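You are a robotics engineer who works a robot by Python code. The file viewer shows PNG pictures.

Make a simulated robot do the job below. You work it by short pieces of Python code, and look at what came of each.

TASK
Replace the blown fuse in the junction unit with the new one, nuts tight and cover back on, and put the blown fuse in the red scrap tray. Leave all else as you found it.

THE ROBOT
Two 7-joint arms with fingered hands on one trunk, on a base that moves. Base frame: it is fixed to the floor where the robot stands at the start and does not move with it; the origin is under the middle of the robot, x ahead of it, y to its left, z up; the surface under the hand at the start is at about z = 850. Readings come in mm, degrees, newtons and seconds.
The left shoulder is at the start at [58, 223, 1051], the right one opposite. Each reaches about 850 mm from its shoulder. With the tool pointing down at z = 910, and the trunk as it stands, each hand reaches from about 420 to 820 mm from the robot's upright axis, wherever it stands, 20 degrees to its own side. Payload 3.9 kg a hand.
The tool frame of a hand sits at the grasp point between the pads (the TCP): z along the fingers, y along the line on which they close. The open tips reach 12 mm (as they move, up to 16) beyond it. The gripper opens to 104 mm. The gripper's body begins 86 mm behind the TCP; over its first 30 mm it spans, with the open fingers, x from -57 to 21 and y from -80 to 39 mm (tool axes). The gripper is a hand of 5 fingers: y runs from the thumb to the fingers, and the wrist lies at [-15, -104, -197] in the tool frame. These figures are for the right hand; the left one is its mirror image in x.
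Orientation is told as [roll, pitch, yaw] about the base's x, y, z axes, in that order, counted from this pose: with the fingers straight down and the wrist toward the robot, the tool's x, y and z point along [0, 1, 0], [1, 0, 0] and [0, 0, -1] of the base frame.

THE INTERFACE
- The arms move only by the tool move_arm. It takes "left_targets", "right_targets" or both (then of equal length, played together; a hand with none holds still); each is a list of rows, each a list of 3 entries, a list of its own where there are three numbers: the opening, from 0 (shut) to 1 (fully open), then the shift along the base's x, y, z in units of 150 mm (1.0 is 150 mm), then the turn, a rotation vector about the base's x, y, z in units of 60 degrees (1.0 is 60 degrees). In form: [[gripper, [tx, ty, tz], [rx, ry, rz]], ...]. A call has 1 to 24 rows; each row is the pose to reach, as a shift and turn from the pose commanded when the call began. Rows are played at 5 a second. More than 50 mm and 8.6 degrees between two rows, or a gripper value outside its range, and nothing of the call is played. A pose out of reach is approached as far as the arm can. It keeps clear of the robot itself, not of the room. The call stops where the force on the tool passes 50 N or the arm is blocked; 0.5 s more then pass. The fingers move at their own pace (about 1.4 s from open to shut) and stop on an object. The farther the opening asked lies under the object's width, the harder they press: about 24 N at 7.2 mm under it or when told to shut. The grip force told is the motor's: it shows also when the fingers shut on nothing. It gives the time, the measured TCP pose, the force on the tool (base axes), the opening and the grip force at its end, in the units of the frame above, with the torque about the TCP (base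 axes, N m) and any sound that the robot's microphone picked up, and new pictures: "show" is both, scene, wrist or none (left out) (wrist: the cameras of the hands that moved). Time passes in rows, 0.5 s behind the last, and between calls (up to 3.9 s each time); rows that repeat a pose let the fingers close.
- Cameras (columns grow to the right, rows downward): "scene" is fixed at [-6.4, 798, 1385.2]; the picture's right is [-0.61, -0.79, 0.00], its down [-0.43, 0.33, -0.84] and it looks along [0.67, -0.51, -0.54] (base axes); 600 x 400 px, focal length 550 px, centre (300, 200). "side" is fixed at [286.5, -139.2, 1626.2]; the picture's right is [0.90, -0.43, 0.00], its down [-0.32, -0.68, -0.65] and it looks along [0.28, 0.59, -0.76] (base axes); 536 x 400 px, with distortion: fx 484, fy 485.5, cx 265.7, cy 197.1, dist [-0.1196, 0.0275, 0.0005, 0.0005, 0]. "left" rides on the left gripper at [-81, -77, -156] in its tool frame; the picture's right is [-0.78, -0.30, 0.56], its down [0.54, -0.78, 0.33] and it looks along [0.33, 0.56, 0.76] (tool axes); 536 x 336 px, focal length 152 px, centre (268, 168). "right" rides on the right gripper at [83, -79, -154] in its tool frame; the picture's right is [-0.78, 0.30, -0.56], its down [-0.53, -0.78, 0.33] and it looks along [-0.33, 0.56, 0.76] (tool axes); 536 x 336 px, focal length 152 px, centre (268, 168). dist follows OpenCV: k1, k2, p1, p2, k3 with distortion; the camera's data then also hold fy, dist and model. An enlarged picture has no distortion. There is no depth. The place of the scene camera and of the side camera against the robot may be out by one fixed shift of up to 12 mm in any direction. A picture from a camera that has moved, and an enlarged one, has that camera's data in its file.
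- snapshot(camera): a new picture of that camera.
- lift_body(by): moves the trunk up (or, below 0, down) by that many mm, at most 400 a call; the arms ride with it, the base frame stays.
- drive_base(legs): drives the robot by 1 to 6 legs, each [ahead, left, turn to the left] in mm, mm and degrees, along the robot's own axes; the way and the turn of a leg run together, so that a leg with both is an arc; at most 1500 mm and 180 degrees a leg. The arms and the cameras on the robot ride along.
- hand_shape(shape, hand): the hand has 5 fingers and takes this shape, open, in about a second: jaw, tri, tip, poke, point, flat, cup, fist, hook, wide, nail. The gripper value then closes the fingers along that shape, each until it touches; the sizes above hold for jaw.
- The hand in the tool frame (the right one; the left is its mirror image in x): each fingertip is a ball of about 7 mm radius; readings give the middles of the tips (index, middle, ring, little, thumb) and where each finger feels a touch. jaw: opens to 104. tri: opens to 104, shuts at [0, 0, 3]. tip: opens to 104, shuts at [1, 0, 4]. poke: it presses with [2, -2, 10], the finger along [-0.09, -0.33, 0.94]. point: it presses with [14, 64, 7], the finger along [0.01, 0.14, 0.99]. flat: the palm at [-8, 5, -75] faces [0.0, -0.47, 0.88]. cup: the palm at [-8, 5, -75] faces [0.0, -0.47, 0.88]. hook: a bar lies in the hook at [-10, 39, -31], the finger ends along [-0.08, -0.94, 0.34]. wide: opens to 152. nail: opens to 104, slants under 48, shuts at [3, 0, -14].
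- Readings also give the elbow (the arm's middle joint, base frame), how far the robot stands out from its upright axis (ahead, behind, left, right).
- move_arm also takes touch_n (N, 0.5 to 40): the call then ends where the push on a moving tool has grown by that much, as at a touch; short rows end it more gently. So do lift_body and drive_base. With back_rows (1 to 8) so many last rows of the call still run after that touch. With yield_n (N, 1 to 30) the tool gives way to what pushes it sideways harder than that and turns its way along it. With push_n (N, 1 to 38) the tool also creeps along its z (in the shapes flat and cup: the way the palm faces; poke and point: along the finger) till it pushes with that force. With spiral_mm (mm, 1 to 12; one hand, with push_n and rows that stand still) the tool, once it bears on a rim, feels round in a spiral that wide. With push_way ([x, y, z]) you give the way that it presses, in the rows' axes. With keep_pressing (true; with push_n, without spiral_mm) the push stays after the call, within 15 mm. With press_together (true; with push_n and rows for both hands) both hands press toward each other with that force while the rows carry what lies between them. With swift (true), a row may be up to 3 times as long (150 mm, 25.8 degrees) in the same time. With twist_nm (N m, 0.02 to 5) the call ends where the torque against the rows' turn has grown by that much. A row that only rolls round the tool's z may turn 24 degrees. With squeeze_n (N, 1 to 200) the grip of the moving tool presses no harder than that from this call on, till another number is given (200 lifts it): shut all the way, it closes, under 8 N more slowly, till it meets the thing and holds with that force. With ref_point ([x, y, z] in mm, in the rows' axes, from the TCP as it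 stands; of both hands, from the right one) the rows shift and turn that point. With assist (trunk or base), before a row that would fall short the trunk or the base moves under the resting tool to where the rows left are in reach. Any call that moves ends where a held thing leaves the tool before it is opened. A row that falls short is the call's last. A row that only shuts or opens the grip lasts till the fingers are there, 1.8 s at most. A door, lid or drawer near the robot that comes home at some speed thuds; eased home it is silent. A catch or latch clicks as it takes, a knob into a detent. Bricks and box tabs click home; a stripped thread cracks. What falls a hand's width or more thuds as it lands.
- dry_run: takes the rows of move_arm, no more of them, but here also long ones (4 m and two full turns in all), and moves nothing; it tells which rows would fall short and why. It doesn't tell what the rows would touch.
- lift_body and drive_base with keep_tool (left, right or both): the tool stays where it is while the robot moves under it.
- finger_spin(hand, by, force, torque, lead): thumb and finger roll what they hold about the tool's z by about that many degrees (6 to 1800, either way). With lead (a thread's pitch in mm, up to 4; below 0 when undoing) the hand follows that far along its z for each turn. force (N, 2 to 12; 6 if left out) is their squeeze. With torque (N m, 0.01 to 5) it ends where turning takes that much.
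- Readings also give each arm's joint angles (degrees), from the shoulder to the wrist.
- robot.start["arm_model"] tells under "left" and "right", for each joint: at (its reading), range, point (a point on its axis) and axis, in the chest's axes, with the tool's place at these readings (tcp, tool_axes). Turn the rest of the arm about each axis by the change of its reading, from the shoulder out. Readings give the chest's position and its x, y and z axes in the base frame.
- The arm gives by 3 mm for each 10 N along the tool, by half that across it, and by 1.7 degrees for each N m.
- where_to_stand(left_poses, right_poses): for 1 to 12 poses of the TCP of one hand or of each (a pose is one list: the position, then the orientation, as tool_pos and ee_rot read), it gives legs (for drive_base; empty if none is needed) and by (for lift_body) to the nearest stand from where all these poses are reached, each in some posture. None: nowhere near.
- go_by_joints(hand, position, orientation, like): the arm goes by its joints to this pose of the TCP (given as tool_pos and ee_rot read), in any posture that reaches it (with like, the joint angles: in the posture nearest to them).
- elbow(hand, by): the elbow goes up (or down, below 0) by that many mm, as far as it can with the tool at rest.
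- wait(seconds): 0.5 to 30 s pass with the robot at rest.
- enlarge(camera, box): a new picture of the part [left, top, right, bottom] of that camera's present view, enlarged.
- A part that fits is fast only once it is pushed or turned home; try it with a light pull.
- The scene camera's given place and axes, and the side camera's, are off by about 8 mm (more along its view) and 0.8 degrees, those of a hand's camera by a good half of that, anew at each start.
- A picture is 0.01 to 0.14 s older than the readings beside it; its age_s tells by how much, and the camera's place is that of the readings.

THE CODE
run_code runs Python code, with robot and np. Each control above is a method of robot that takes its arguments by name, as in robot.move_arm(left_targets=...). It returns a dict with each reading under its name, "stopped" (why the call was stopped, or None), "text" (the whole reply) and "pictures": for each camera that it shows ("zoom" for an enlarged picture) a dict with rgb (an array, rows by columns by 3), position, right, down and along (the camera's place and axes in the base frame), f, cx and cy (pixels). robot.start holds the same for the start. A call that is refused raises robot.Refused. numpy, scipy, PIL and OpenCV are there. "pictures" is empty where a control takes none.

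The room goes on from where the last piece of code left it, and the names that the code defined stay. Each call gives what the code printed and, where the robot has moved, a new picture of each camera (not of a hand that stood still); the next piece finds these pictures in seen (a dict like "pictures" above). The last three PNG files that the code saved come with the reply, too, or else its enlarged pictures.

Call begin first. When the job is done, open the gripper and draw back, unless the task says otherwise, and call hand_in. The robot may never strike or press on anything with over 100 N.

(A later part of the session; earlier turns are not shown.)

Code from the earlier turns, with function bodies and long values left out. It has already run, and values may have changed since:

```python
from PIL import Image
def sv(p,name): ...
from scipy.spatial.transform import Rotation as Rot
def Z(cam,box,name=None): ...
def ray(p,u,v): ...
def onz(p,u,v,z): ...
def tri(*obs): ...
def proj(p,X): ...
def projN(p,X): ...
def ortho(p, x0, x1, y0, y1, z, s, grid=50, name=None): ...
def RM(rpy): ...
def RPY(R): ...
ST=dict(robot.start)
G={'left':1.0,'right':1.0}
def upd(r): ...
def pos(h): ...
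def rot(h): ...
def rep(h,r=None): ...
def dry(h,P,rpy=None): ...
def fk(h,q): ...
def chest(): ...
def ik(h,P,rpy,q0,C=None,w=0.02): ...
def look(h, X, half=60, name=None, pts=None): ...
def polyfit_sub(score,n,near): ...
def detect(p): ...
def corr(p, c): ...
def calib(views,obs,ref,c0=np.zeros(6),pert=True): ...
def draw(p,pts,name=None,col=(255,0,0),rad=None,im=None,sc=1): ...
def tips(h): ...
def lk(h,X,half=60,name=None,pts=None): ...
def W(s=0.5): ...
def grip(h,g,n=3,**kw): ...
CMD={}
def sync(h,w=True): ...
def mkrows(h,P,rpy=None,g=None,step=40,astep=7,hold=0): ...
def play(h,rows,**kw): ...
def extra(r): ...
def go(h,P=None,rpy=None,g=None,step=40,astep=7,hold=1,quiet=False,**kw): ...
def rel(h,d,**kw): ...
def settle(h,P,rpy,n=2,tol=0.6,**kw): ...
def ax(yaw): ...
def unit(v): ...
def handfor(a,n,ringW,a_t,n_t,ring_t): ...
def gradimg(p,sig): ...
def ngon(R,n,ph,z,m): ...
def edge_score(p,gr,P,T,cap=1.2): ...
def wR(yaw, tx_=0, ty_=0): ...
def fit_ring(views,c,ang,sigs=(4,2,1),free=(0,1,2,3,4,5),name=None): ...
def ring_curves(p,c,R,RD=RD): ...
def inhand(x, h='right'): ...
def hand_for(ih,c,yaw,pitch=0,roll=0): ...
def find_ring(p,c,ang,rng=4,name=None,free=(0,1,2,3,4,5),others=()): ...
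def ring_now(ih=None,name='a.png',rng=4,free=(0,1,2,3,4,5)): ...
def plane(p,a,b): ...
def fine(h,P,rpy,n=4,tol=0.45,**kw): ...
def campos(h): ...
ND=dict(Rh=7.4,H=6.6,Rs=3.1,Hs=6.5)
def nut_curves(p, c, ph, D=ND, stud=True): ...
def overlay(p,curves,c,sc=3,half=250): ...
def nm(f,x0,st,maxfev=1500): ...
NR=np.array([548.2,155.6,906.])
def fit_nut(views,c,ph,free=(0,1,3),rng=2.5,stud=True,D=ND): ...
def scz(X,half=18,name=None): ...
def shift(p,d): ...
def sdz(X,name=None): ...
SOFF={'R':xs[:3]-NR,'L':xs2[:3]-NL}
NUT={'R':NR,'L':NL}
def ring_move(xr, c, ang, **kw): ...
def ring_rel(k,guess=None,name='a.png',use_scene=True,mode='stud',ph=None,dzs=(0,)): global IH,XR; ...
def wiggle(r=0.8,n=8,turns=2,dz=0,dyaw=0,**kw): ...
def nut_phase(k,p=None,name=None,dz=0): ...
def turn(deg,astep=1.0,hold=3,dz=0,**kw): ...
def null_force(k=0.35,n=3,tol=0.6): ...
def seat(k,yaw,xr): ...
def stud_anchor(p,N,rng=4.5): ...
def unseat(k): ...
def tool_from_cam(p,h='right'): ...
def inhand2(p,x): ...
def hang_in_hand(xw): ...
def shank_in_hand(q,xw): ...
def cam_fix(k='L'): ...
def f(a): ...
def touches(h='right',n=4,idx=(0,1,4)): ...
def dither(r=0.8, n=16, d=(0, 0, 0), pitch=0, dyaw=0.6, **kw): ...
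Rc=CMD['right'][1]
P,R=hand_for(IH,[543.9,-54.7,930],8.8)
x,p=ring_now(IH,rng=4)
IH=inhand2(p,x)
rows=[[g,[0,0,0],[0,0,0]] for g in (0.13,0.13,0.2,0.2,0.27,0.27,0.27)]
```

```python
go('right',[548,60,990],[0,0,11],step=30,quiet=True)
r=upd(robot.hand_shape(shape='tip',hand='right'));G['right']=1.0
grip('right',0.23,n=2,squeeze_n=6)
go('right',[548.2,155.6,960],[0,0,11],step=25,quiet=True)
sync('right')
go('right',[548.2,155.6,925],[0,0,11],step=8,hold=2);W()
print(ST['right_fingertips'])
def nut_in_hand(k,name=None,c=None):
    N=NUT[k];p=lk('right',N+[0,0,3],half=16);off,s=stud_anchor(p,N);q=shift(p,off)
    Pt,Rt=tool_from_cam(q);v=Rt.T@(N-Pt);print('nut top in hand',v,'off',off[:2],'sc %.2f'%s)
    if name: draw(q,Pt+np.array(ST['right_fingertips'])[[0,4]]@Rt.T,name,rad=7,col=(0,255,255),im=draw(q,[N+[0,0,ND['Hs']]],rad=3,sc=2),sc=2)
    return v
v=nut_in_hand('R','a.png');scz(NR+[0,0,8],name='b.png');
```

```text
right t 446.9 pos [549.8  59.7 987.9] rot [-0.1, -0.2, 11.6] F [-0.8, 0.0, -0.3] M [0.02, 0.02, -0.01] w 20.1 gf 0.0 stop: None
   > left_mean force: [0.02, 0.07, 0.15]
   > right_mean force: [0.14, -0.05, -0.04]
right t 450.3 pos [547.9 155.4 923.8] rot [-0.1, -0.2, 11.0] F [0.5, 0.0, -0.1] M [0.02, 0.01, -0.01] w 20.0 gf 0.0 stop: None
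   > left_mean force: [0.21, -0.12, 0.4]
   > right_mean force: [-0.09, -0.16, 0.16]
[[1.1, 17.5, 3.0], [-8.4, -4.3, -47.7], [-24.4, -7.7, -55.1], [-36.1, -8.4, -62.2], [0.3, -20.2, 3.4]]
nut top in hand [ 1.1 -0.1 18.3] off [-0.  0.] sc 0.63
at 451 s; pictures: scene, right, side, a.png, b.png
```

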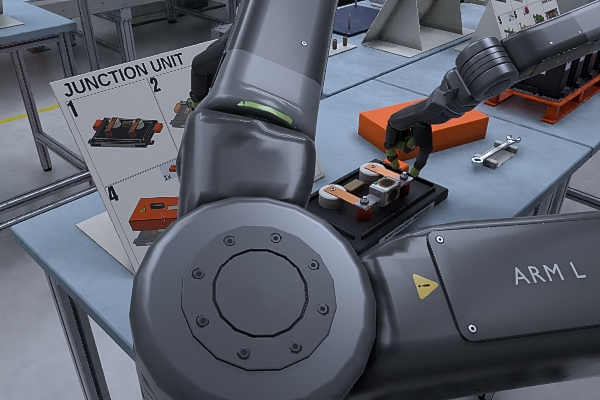

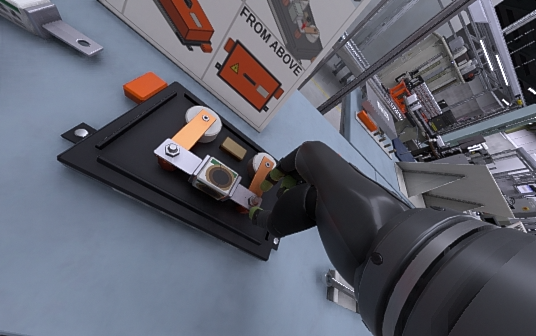

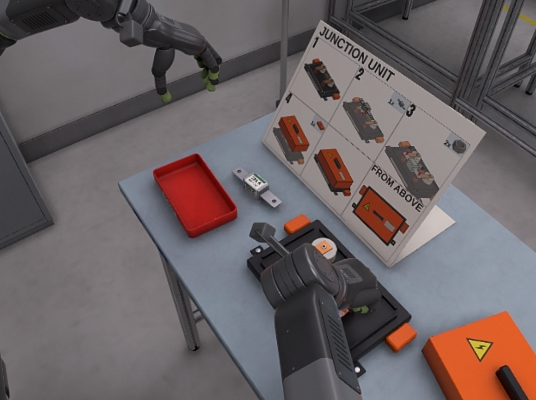

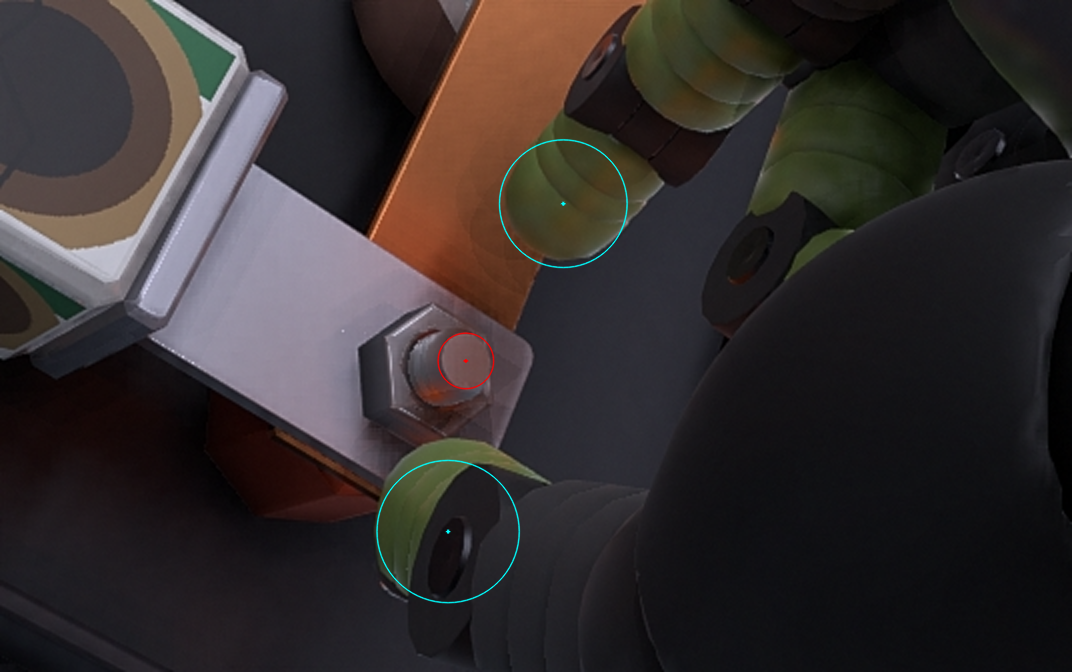

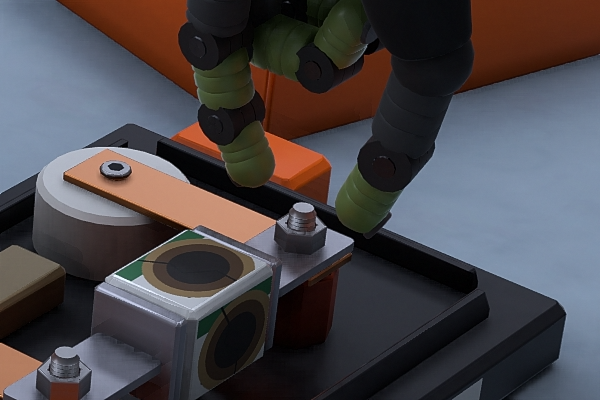

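```python
rel('right',rot('right')@(v-[0.3,-0.5,3.2]),step=3,touch_n=3,hold=2);W()
v=nut_in_hand('R')
r=upd(robot.finger_spin(hand='right',by=-360,lead=-1.25,force=5));print(r['text'])
scz(NR+[0,0,8],name='b.png');lk('right',NR,half=16,name='a.png');
```

```text
right t 452.6 pos [547.7 156.2 910.8] rot [0.0, -0.4, 11.1] F [-0.1, 0.7, 2.4] M [0.01, -0.05, 0.01] w 20.4 gf 0.0 stop: None
   > left_mean force: [0.02, 0.05, -0.18]
   > right_mean force: [-0.3, -0.59, 2.65]
   > right_touch: [[2.6, 19.5, 11.6], -, -, -, -]
nut top in hand [-4.8  1.9  5.4] off [ 3.5 -3.8] sc 0.55
t: 482.2
left_tool_pos: [450.4, 520.8, 1127.6]
left_ee_rot: [-0.1, 0.0, 0.0]
left_wrist_force: [0.3, 0.1, 0.8]
left_moment: [-0.03, -0.01, 0.01]
left_grip_width: 62.3
left_grasp_force: 0.1
left_shape: jaw
left_fingertips: [[-5.9, 38.3, 3.9], [10.5, 39.4, 4.4], [27.2, 38.9, -0.2], [41.2, 40.9, -12.5], [0.2, -38.2, 3.3]]
left_joint angles: [103.4, 72.0, -75.6, 114.4, 78.9, -84.1, 42.0]
left_elbow: [135.8, 720.5, 1213.4]
right_tool_pos: [549.5, 155.1, 923.1]
right_ee_rot: [-0.9, -0.2, 31.1]
right_wrist_force: [0.4, -0.9, 0.7]
right_moment: [0.01, -0.02, -0.03]
right_grip_width: 0.4
right_grasp_force: 4.7
right_shape: tip
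right_fingertips: [[2.3, 2.9, 3.9], [-8.0, -3.8, -50.9], [-25.3, -7.3, -59.4], [-36.2, -7.6, -64.3], [-0.2, -8.1, 3.0]]
right_joint angles: [95.9, 27.5, -106.6, 92.6, -115.2, 46.5, -132.8]
right_elbow: [321.7, -164.6, 1200.7]
trunk travel left (down, up): [-299.0, 93.0]
robot x, y, heading: [0.8, 189.3, 0.0]
stands out: [601.0, 368.0, 601.0, 429.0]
chest position: [-19.7, 194.0, 1183.6]
chest axes: [[0.9994, -0.0002, -0.0337], [0.0002, 1.0, -0.0012], [0.0337, 0.0012, 0.9994]]
fingers rolled: -132.0
strokes: 3
stopped: the grip shut on nothing
at 482 s; pictures: scene, right, side, b.png, a.png
```

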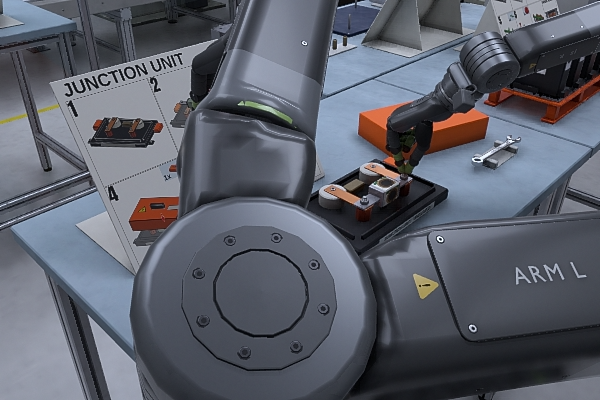

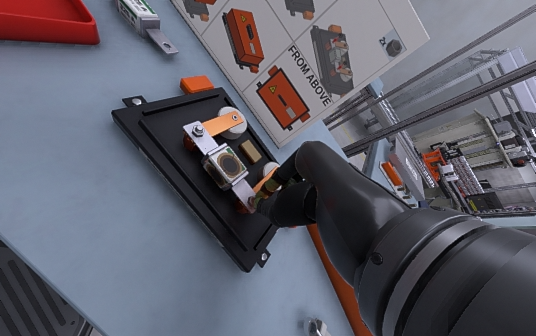

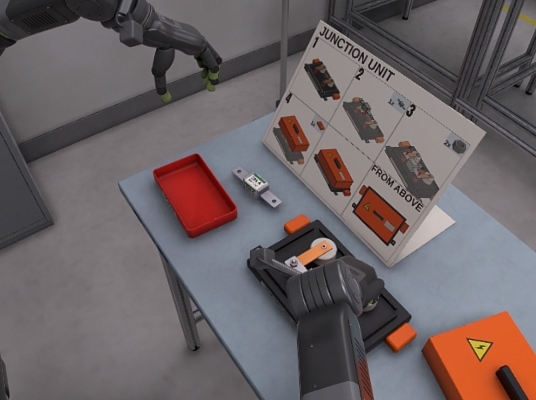

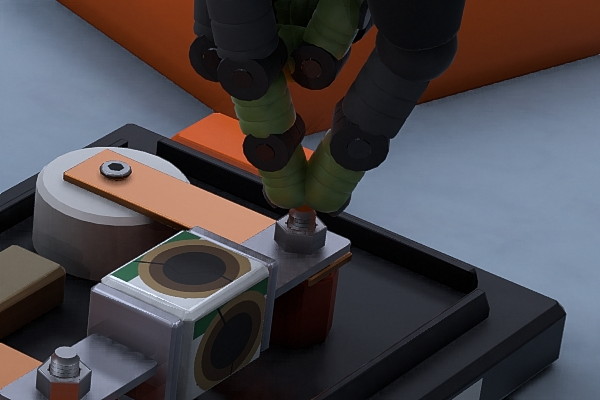

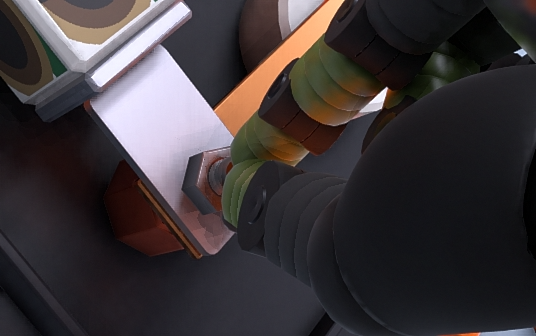

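```python
sync('right');G['right']=0
grip('right',0.23,n=2)
go('right',[548.2,150,935],[0,0,11],hold=2,step=8,quiet=True);W()
def nut_state(k,name='a.png',h0=0,rng=4):
    N=NUT[k];s=shift(scz(N+[0,0,8]),SOFF[k]);p=lk('right',N+[0,0,3],half=16);off,_=stud_anchor(p,N);p=shift(p,off)
    grs=[gradimg(v,1.0) for v in(p,s)];best=[]
    for dz in np.arange(h0-1,h0+rng,.25):
        for ph in np.arange(0,60,2.):
            D=dict(ND,Hs=max(ND['Hs']-dz,0.1));t=0
            for v,gr in zip((p,s),grs):
                P,T,w=nut_curves(v,N+[0,0,dz],ph,D,stud=True);P,T,w=P[:96],T[:96],w[:96];t+=(edge_score(v,gr,P,T)*w).sum()/w.sum()
            best.append((t,dz,ph))
    t,dz,ph=max(best);D=dict(ND,Hs=ND['Hs']-dz);print('nut',k,'rise %.2f phase %.0f score %.2f'%(dz,ph,t))
    if name: Image.fromarray(np.hstack([overlay(v,[nut_curves(v,N+[0,0,dz],ph,D)],N+[0,0,3],3,220) for v in(p,s)])).save(name)
    return dz,ph
nut_state('R')
```

```text
right t 483.9 pos [549.4 155.1 922.7] rot [-0.9, -0.2, 31.1] F [1.0, -1.1, 0.0] M [-0.01, -0.02, -0.01] w 25.1 gf 0.1 stop: None
   > left_mean force: [0.03, 0.27, 0.14]
   > right_mean force: [0.27, -0.08, 0.38]
nut R rise 0.25 phase 40 score 1.84
at 486 s; pictures: scene, right, side, a.png
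```

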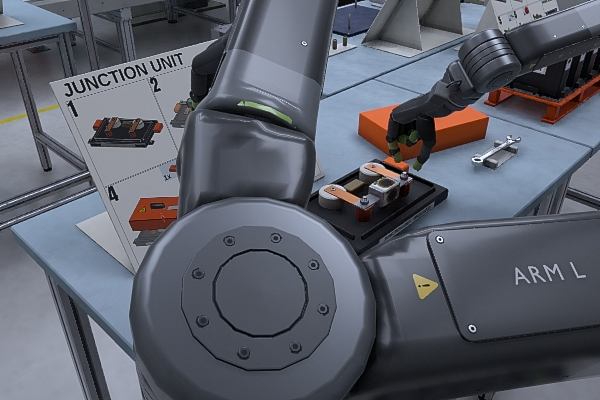

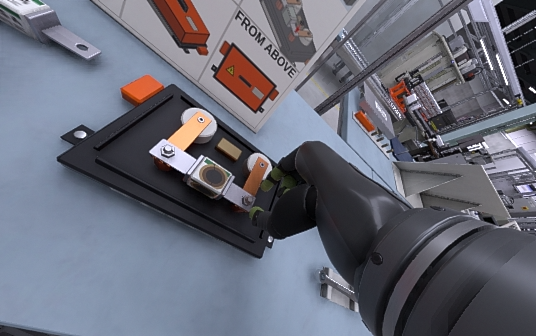

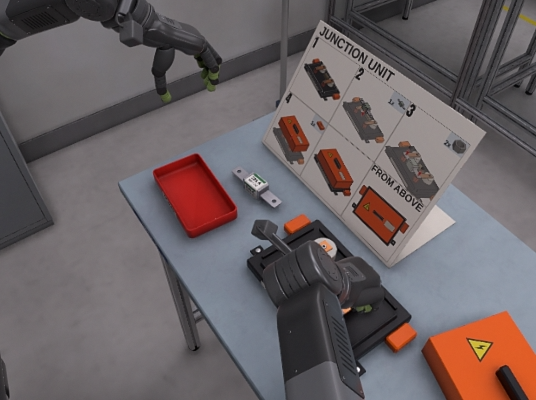

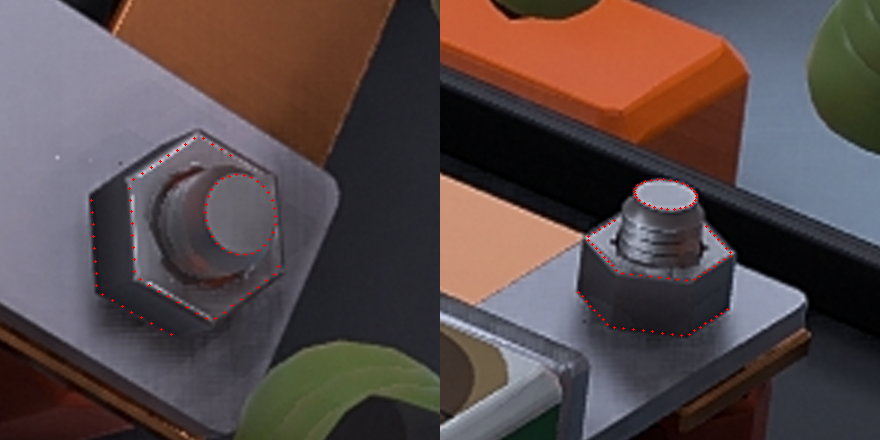

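```python
go('right',[548.2,150,985],[0,0,11],step=20,quiet=True)
r=upd(robot.hand_shape(shape='nail',hand='right'));G['right']=1.0
grip('right',0.23,n=2);print(ST['right_fingertips'])
go('right',[548.2,153.5,912],[0,0,11],step=15,hold=2);W()
v=nut_in_hand('R','a.png');scz(NR+[0,0,8],name='b.png');print(ST['right_fingertips'])
```

```text
right t 490.0 pos [549.4 150.7 985.8] rot [-0.2, 0.0, 11.0] F [0.6, 0.0, 0.8] M [-0.02, 0.0, 0.02] w 23.2 gf 0.0 stop: None
   > left_mean force: [-0.03, -0.08, 0.11]
   > right_mean force: [-0.13, 0.11, -0.03]
[[3.3, 19.0, -13.1], [-9.0, -3.0, -45.9], [-24.7, -7.1, -54.9], [-36.2, -7.8, -61.6], [3.3, -20.3, -14.5]]
right t 491.6 pos [547.  153.9 912.8] rot [-0.2, 0.0, 11.0] F [0.7, 0.6, 0.2] M [0.0, -0.02, 0.01] w 23.6 gf 0.0 stop: None
   > left_mean force: [-0.18, -0.14, 0.16]
   > right_mean force: [0.09, -0.12, -0.35]
nut top in hand [ 6.1 -2.3  6.1] off [-4.   3.5] sc 0.54
[[3.3, 19.0, -13.1], [-9.0, -3.0, -45.9], [-24.7, -7.1, -54.9], [-36.2, -7.8, -61.6], [3.3, -20.3, -14.5]]
at 492 s; pictures: scene, right, side, a.png, b.png
```

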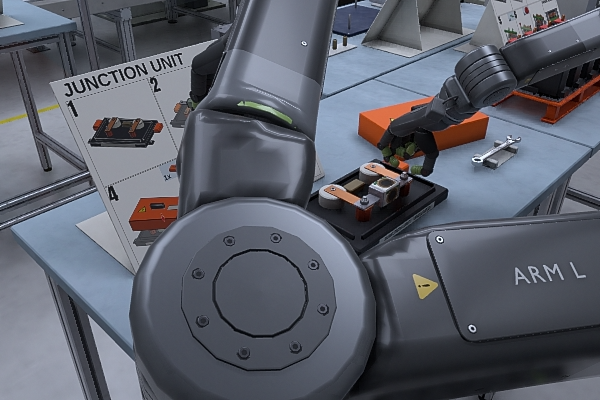

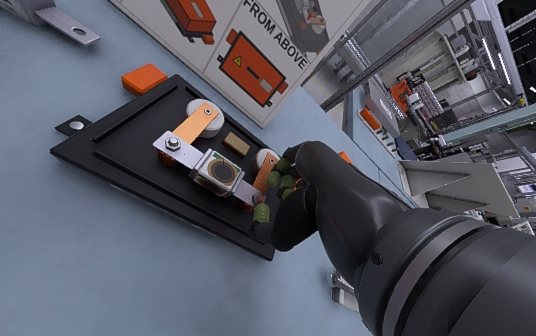

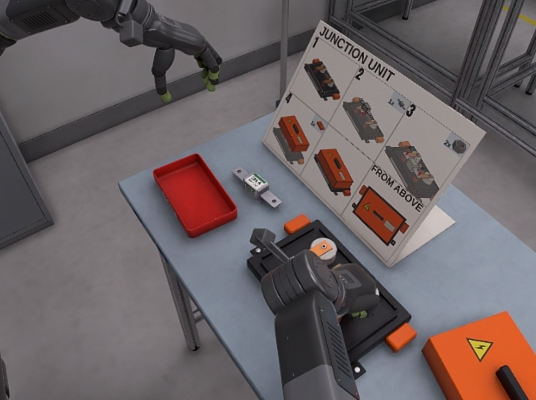

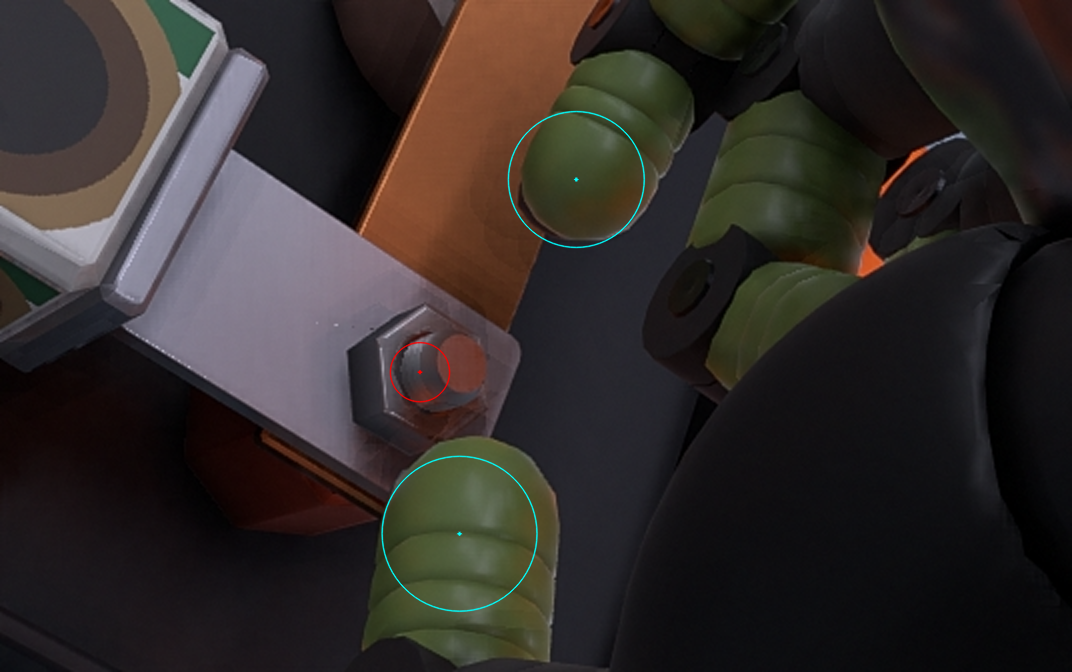

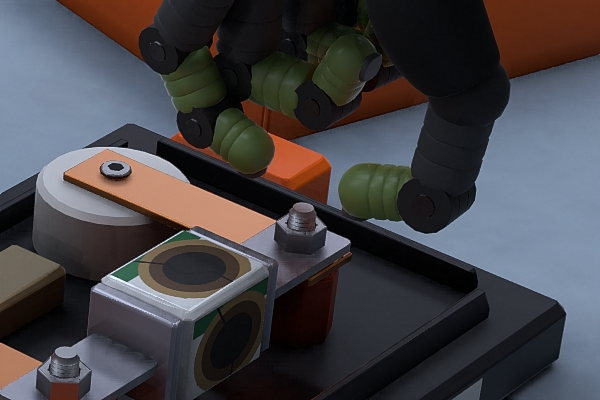

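```python
def nut_in_hand(k,name=None,use=None):
    N=NUT[k];j=use or k
    p=lk('right',NUT[j]+[0,0,3],half=16);off,s=stud_anchor(p,NUT[j],3.0);q=shift(p,off)
    Pt,Rt=tool_from_cam(q);v=Rt.T@(N-Pt);print('nut top in hand',v,'off',off[:2],'sc %.2f'%s,'by reading',rot('right').T@(N-pos('right')))
    if name:
        q=shift(lk('right',N+[0,0,3],half=16),off)
        draw(q,Pt+np.array(ST['right_fingertips'])[[0,4]]@Rt.T,name,rad=7,col=(0,255,255),im=draw(q,[N+[0,0,ND['Hs']]],rad=3,sc=2),sc=2)
    return v
v=nut_in_hand('R',use='L')
rel('right',rot('right')@(v-[3.2,-0.2,-12.3]),step=3,touch_n=3,hold=2);W()
v=nut_in_hand('R',use='L')
a=scz(NR+[0,0,8])
grip('right',0.0,n=5,squeeze_n=4);print(ST['right_fingertips']);touches(n=2,idx=(0,4))
b=scz(NR+[0,0,8]);Image.fromarray(np.hstack([a['rgb'][80:330,130:480],b['rgb'][80:330,130:480]])).resize((1400,500),Image.BICUBIC).save('b.png')
v=nut_in_hand('R','a.png',use='L')
```

```text
nut top in hand [2.  0.9 6.2] off [-0.1  0. ] sc 1.30 by reading [1.6 1.5 6.7]
right t 494.0 pos [549.4 152.9 894.8] rot [-0.2, 0.0, 11.0] F [1.8, 0.4, -0.3] M [-0.03, 0.0, -0.04] w 23.6 gf 0.0 stop: None
   > left_mean force: [-0.17, -0.26, 0.11]
   > right_mean force: [0.36, 0.02, 0.01]
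nut top in hand [  3.6  -0.7 -12.5] off [1.  0.1] sc 1.30 by reading [  2.7  -0.7 -11.1]
right t 496.1 pos [549.1 152.8 894.9] rot [-0.2, 0.0, 11.0] F [-0.3, 0.1, 0.9] M [0.0, -0.03, 0.04] w 16.8 gf 4.2 stop: None
   > left_mean force: [0.26, -0.06, 0.11]
   > right_mean force: [-0.86, -0.07, 0.48]
   > right_touch: [[-1.0, 11.2, -6.3], -, -, -, [-0.6, -11.8, -7.1]]
[[3.2, 14.2, -14.3], [-8.9, -2.2, -54.8], [-25.4, -6.3, -61.9], [-36.0, -6.7, -68.1], [2.9, -18.0, -14.5]]
touch [[-1.0, 10.9, -7.0], [-1.3, -12.8, -7.0]] F [-1.6 -0.5 -0. ] w 16.8 gf 3.7
nut top in hand [  3.7  -0.4 -12.5] off [ 1. -0.] sc 1.28 by reading [  2.9  -0.3 -11.1]
at 497 s; pictures: scene, right, side, b.png, a.png
```

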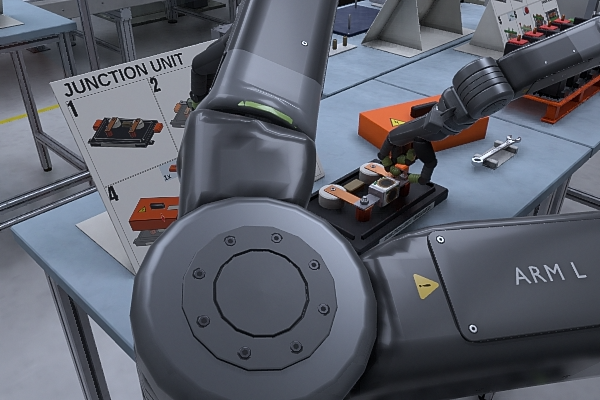

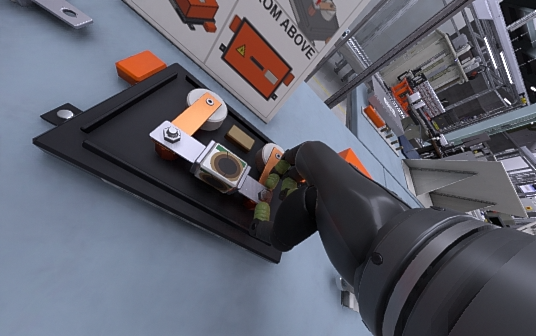

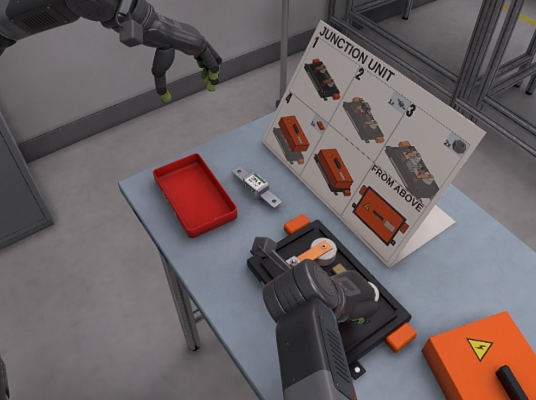

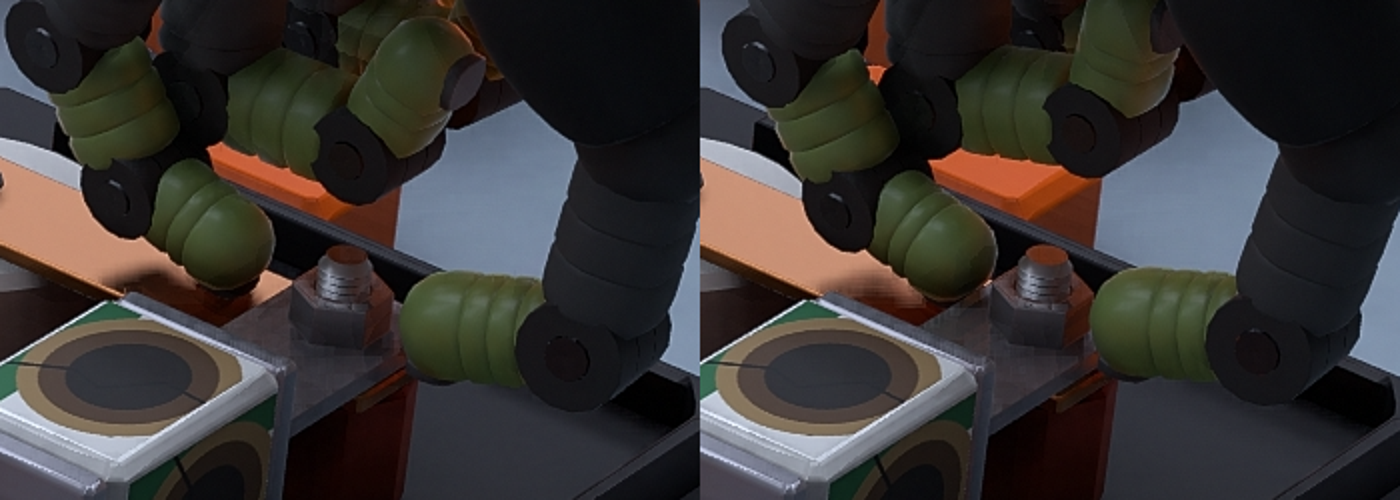

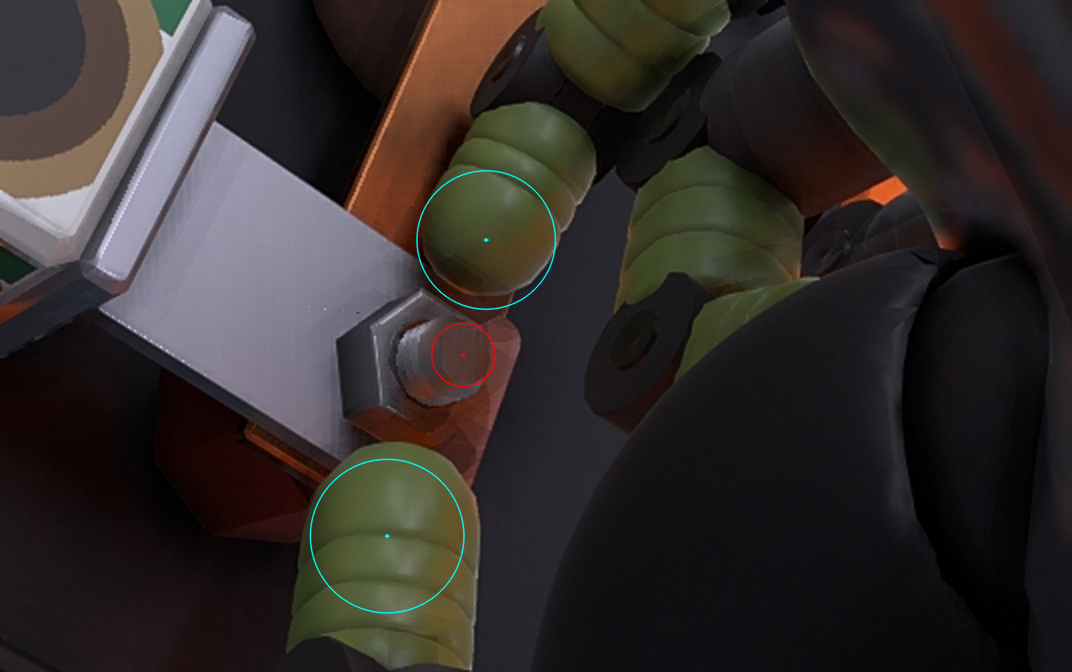

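```python
grip('right',0.21,n=2)
rel('right',[0,0,1.6],hold=2,quiet=True);W();v=nut_in_hand('R',use='L')
grip('right',0.0,n=5,squeeze_n=4);print(ST['right_fingertips']);touches(n=2,idx=(0,4))
b=scz(NR+[0,0,8]);Image.fromarray(b['rgb'][80:330,130:480]).resize((1050,750),Image.BICUBIC).save('b.png')
v=nut_in_hand('R','a.png',use='L')
```

```text
right t 498.5 pos [549.4 153.  894.9] rot [-0.2, 0.0, 11.0] F [1.2, -0.1, 0.7] M [-0.04, -0.02, -0.01] w 23.1 gf 0.0 stop: None
   > left_mean force: [0.17, -0.08, -0.06]
   > right_mean force: [-0.41, -0.25, 0.26]
nut top in hand [  3.9  -0.3 -10.1] off [ 0.7 -0.1] sc 1.28 by reading [  3.5  -0.2 -10.7]
right t 501.9 pos [548.3 153.  894.7] rot [-0.2, 0.0, 11.0] F [-3.5, -1.1, 1.3] M [0.03, -0.03, 0.03] w 9.4 gf 4.4 stop: None
   > left_mean force: [0.15, -0.08, 0.03]
   > right_mean force: [-1.18, -0.22, 0.6]
   > right_touch: [[3.8, 5.3, -11.5], -, -, -, [1.6, -7.7, -12.4]]
[[2.8, 10.6, -13.8], [-9.0, -4.2, -54.5], [-25.0, -6.0, -63.2], [-36.5, -6.9, -68.5], [3.9, -13.8, -14.8]]
touch [[2.7, 5.0, -11.4], [2.8, -8.2, -12.0]] F [-2.7 -0.5  1.4] w 9.4 gf 3.6
nut top in hand [  3.6   0.1 -10.5] off [-0.2 -1. ] sc 1.31 by reading [  2.5   0.4 -11.3]
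at 503 s; pictures: scene, right, side, b.png, a.png
```

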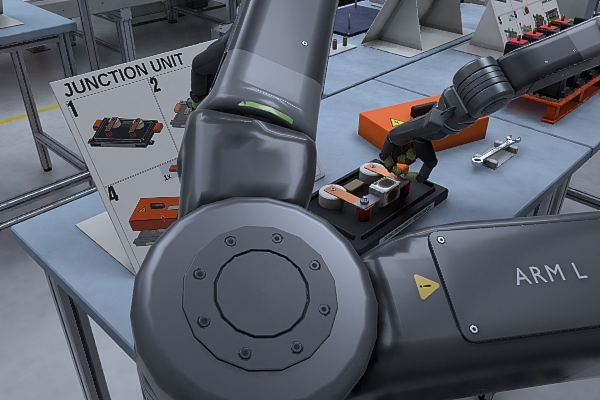

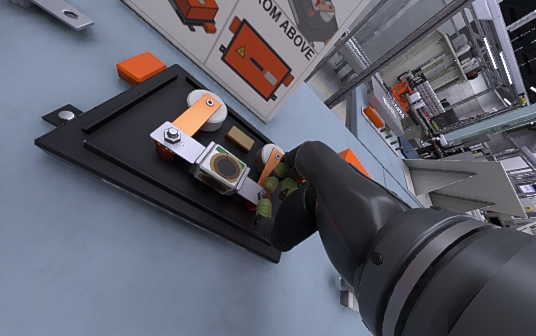

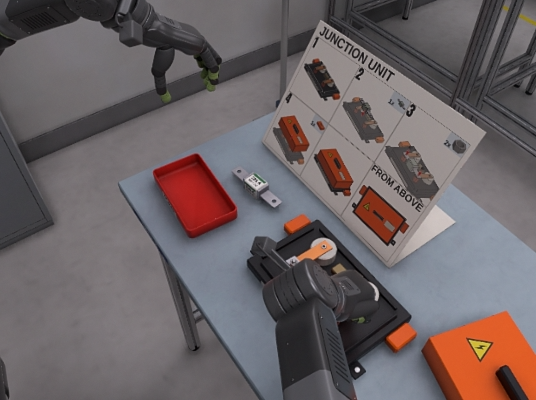

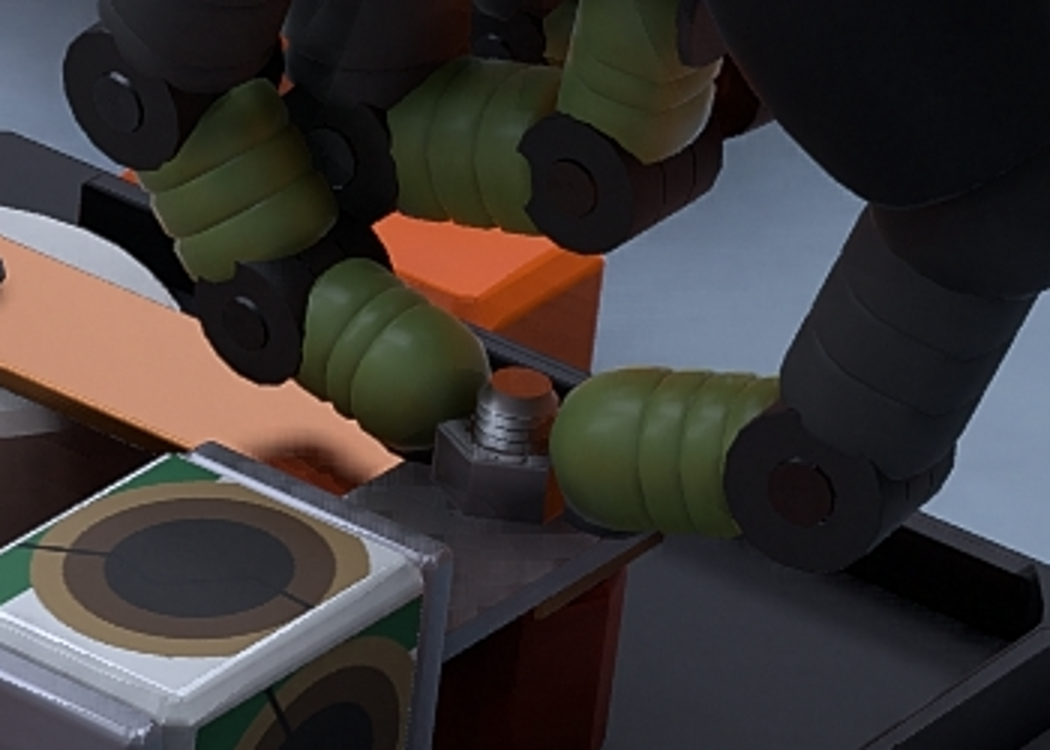

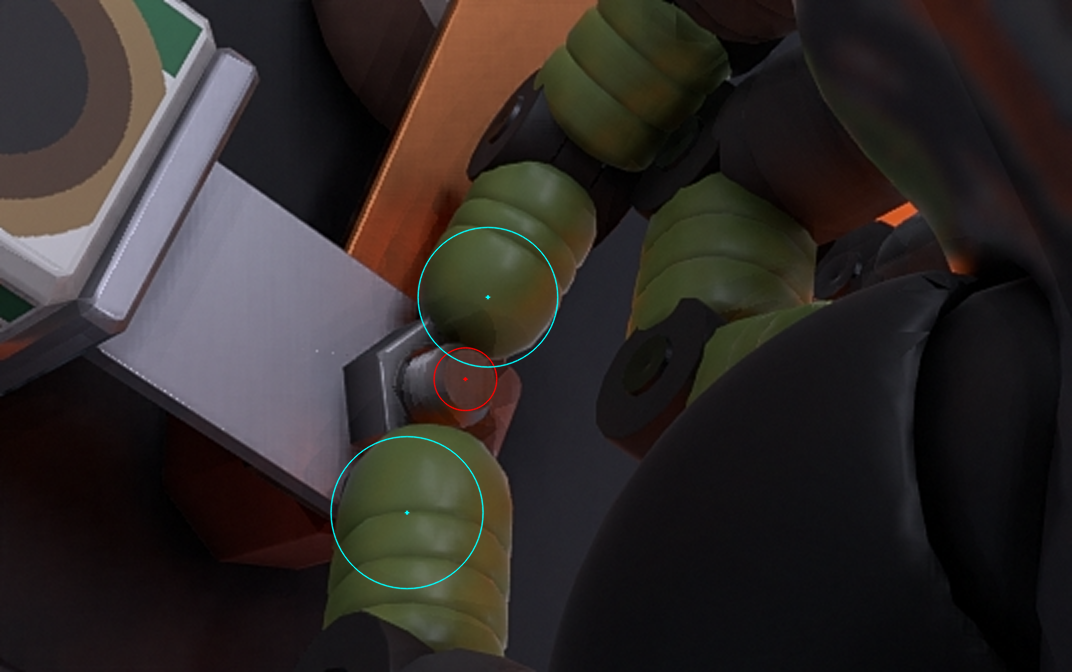

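```python
rel('right',[-1.0,-0.2,-0.9],hold=2,quiet=True);touches(n=2,idx=(0,4));rep('right')
def spin(by,**kw):
    r=upd(robot.finger_spin(hand='right',by=by,**kw));rep('right');extra(r);CMD['right']=(pos('right'),rot('right'))
    G['right']=round(max(0,ST['right_grip_width'])/104,3);return r
r=spin(-360,force=5)
b=scz(NR+[0,0,8]);Image.fromarray(b['rgb'][80:330,130:480]).resize((1050,750),Image.BICUBIC).save('b.png')
v=nut_in_hand('R','a.png',use='L')
```

```text
touch [[2.1, 5.5, -12.4], [2.2, -8.4, -13.1]] F [-1.1 -0.5  2.5] w 9.5 gf 4.2
right t 504.8 pos [547.8 153.  894.3] rot [-0.2, 0.0, 11.0] F [-0.5, -1.2, 3.2] M [0.03, 0.01, 0.01] w 9.5 gf 4.2 stop: None
right t 529.2 pos [549.3 153.4 895. ] rot [-0.2, 0.0, 11.0] F [-0.1, 0.6, 0.4] M [-0.04, 0.01, 0.01] w 17.5 gf 0.0 stop: None
   > right_touch: [-, -, -, -, [2.2, -8.1, -14.4]]
   > fingers rolled: -361.0
   > strokes: 12
nut top in hand [  3.3   0.4 -11.8] off [-0.2  1.8] sc 1.28 by reading [  2.3  -0.7 -11. ]
at 529 s; pictures: scene, right, side, b.png, a.png
```

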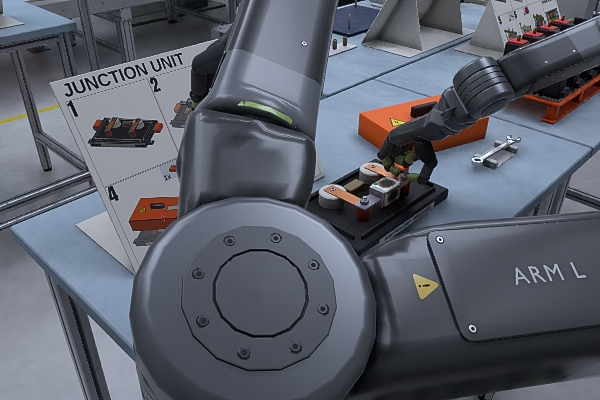

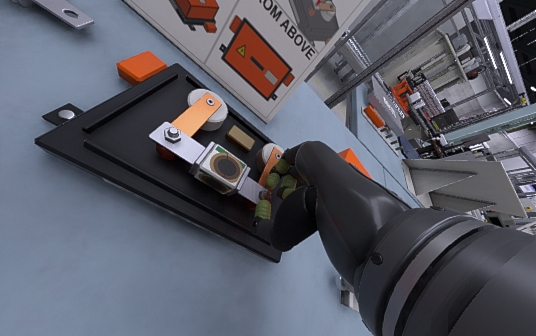

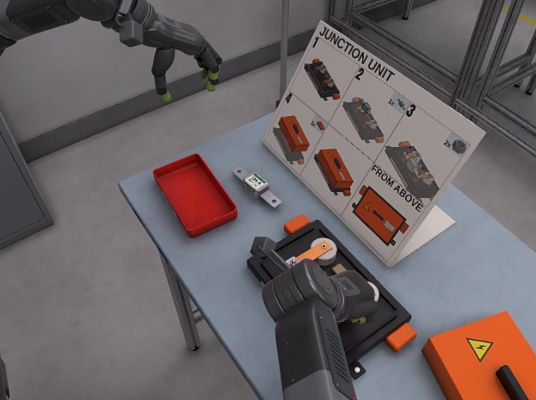

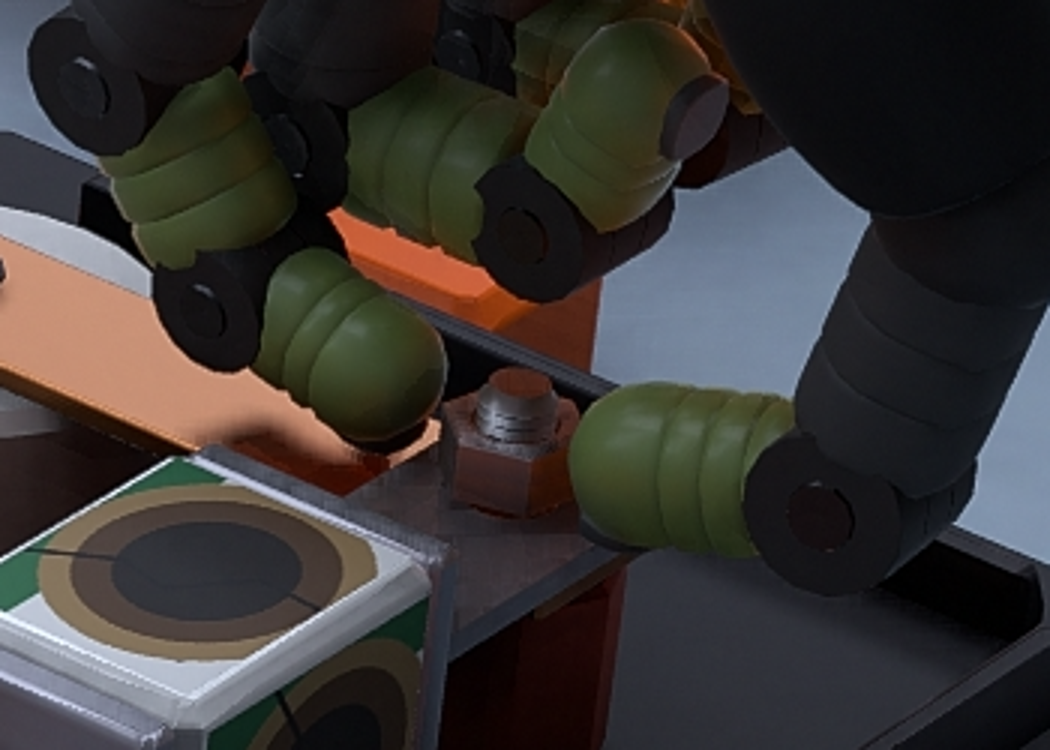

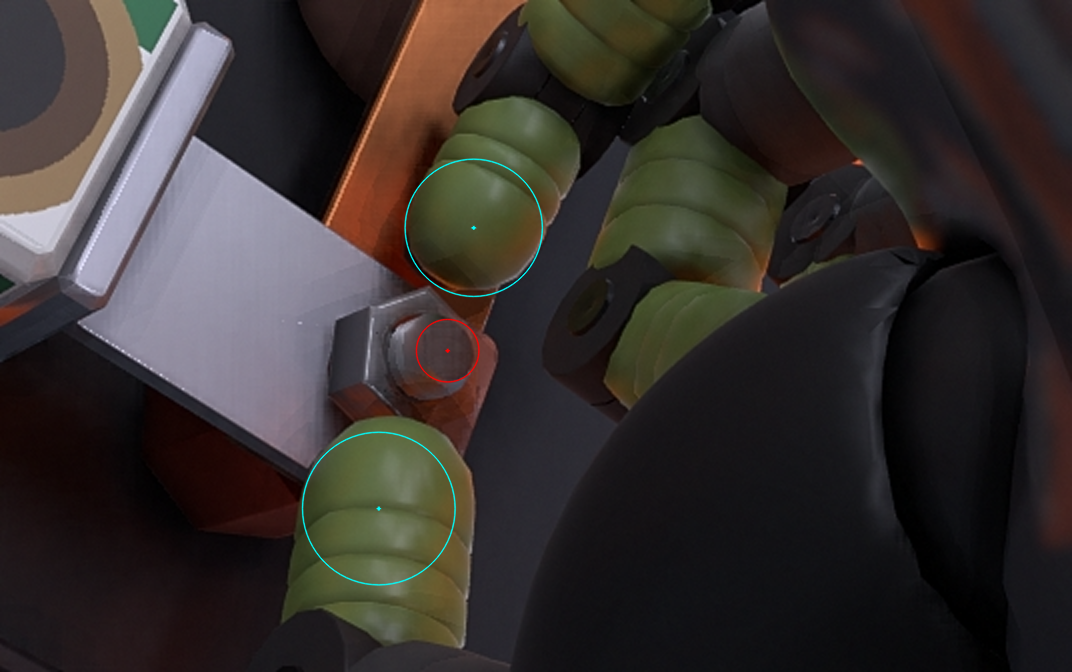

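```python
def crop(N,name='b.png',dz=8):
    b=scz(N+[0,0,dz]);u,v=proj(b,N+[0,0,dz]).astype(int)
    im=np.array(Image.fromarray(b['rgb'][max(0,v-100):v+100,max(0,u-140):u+140]).resize((700,500),Image.BICUBIC))
    if name: Image.fromarray(im).save(name)
    return im
ims=[]
for i in range(2):
    r=spin(-360,force=5);ims.append(crop(NR,None))
    if r['stopped']:break
Image.fromarray(np.hstack(ims)).save('b.png')
v=nut_in_hand('R','a.png',use='L')
```

```text
right t 538.0 pos [549.5 153.6 895.5] rot [-0.2, 0.0, 11.0] F [1.1, 0.6, 1.7] M [0.0, -0.04, 0.0] w 12.7 gf 3.7 stop: thumb and finger are shut, and hold nothing between them
   > left_mean force: [0.02, -0.04, 0.04]
   > right_mean force: [1.05, 0.47, 1.6]
   > right_touch: [[5.3, 9.2, -7.2], -, -, -, [1.8, -9.1, -13.6]]
   > fingers rolled: 0.0
   > strokes: 0
nut top in hand [  3.2   0.1 -11.3] off [-0.2  1.9] sc 1.26 by reading [  2.2  -0.9 -10.5]
at 540 s; pictures: scene, right, side, b.png, a.png
```

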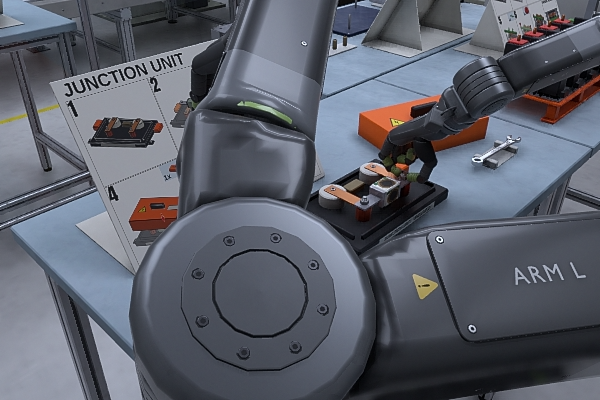

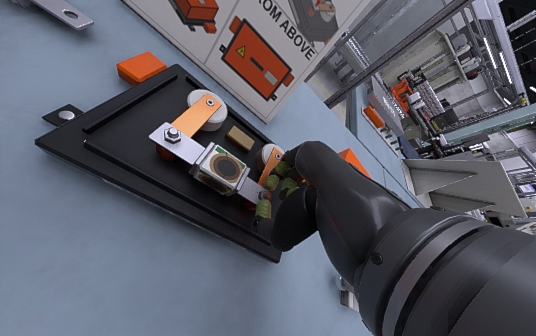

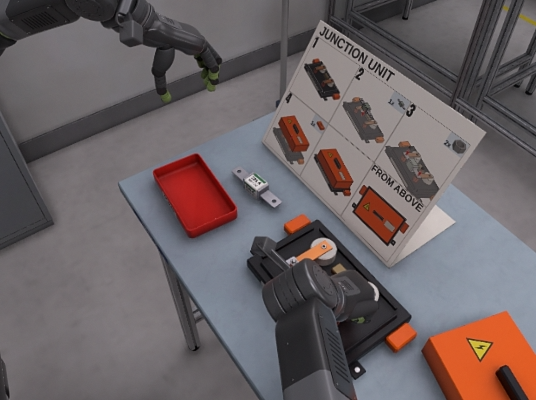

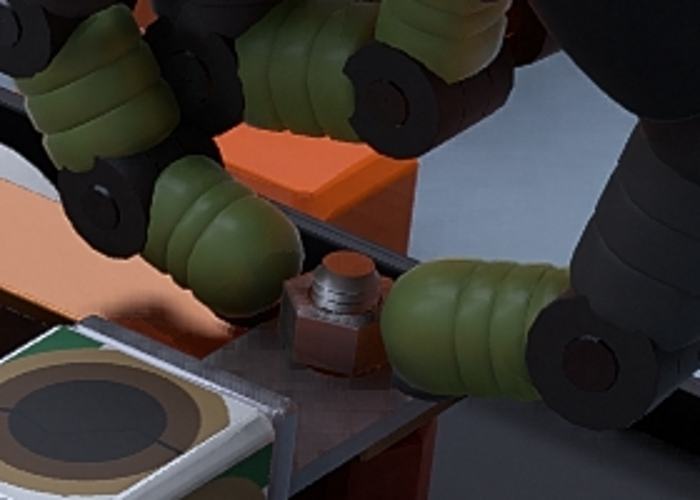

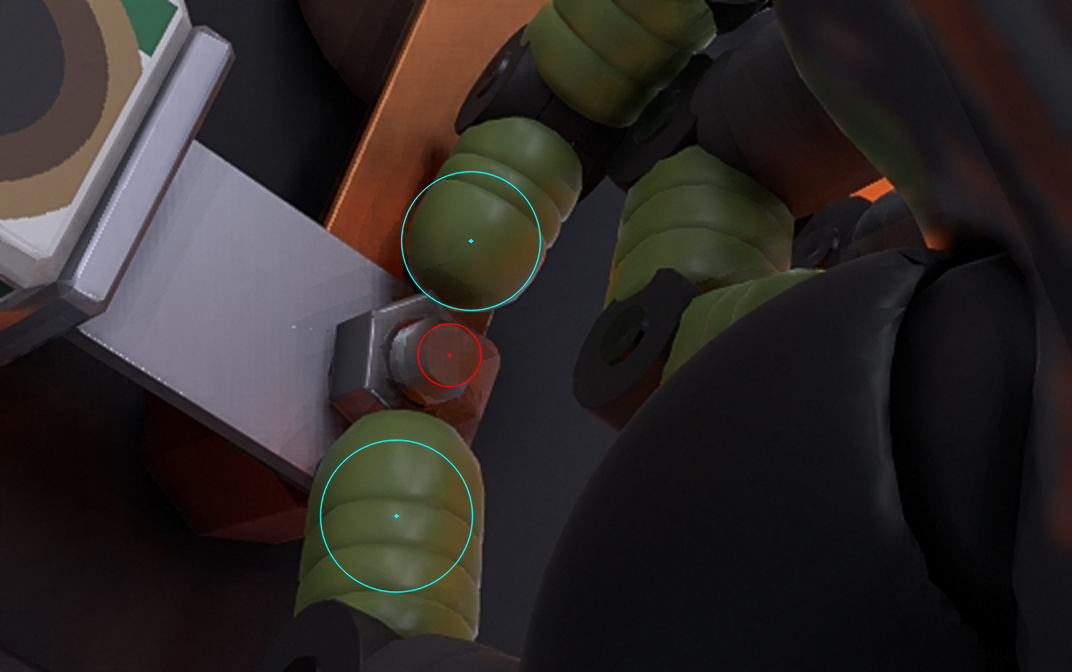

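```python
grip('right',0.19,n=2)
rel('right',[-1,0,1.3],hold=2,quiet=True)
grip('right',0.0,n=4,squeeze_n=4);touches(n=2,idx=(0,4))
t=ST.get('right_touch');ims=[]
if t[0][2]<-10 and t[4][2]<-10:
  for i in range(2):
    r=spin(-360,force=5);ims.append(crop(NR,None))
    if r['stopped']:break
  Image.fromarray(np.hstack(ims)).save('b.png')
v=nut_in_hand('R','a.png',use='L')
```

```text
right t 543.3 pos [549.3 153.5 894.9] rot [-0.2, 0.0, 11.0] F [-1.1, 0.0, 0.1] M [-0.02, -0.01, 0.01] w 19.0 gf 0.0 stop: None
   > left_mean force: [-0.11, -0.06, 0.07]
   > right_mean force: [0.34, -0.03, 0.86]
right t 546.1 pos [547.1 152.5 895.2] rot [-0.2, 0.0, 11.0] F [0.7, -0.8, 0.1] M [0.01, -0.02, -0.04] w 10.4 gf 3.8 stop: None
   > left_mean force: [0.0, -0.01, 0.05]
   > right_mean force: [0.23, -0.05, 0.47]
   > right_touch: [[5.5, 6.9, -13.9], -, -, -, [1.6, -8.5, -12.9]]
touch [[4.6, 6.0, -13.5], [2.6, -7.7, -14.0]] F [-0.1 -0.8  0.8] w 9.9 gf 4.2
right t 567.6 pos [547.4 152.8 895.2] rot [-0.2, 0.0, 11.0] F [0.1, 0.1, -0.2] M [0.02, 0.01, 0.0] w 17.7 gf 0.1 stop: None
   > fingers rolled: -357.0
   > strokes: 10
right t 592.4 pos [547.4 152.6 895.1] rot [-0.2, 0.0, 11.0] F [0.0, 0.1, -0.4] M [0.03, 0.01, 0.0] w 18.6 gf 0.0 stop: None
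   > left_mean force: [-0.13, 0.2, 0.0]
   > right_mean force: [0.06, -0.19, 0.09]
   > fingers rolled: -358.0
   > strokes: 11
nut top in hand [  3.3   1.3 -10.1] off [-0.5  0.5] sc 1.31 by reading [  2.8   1.4 -10.9]
at 592 s; pictures: scene, right, side, b.png, a.png
```

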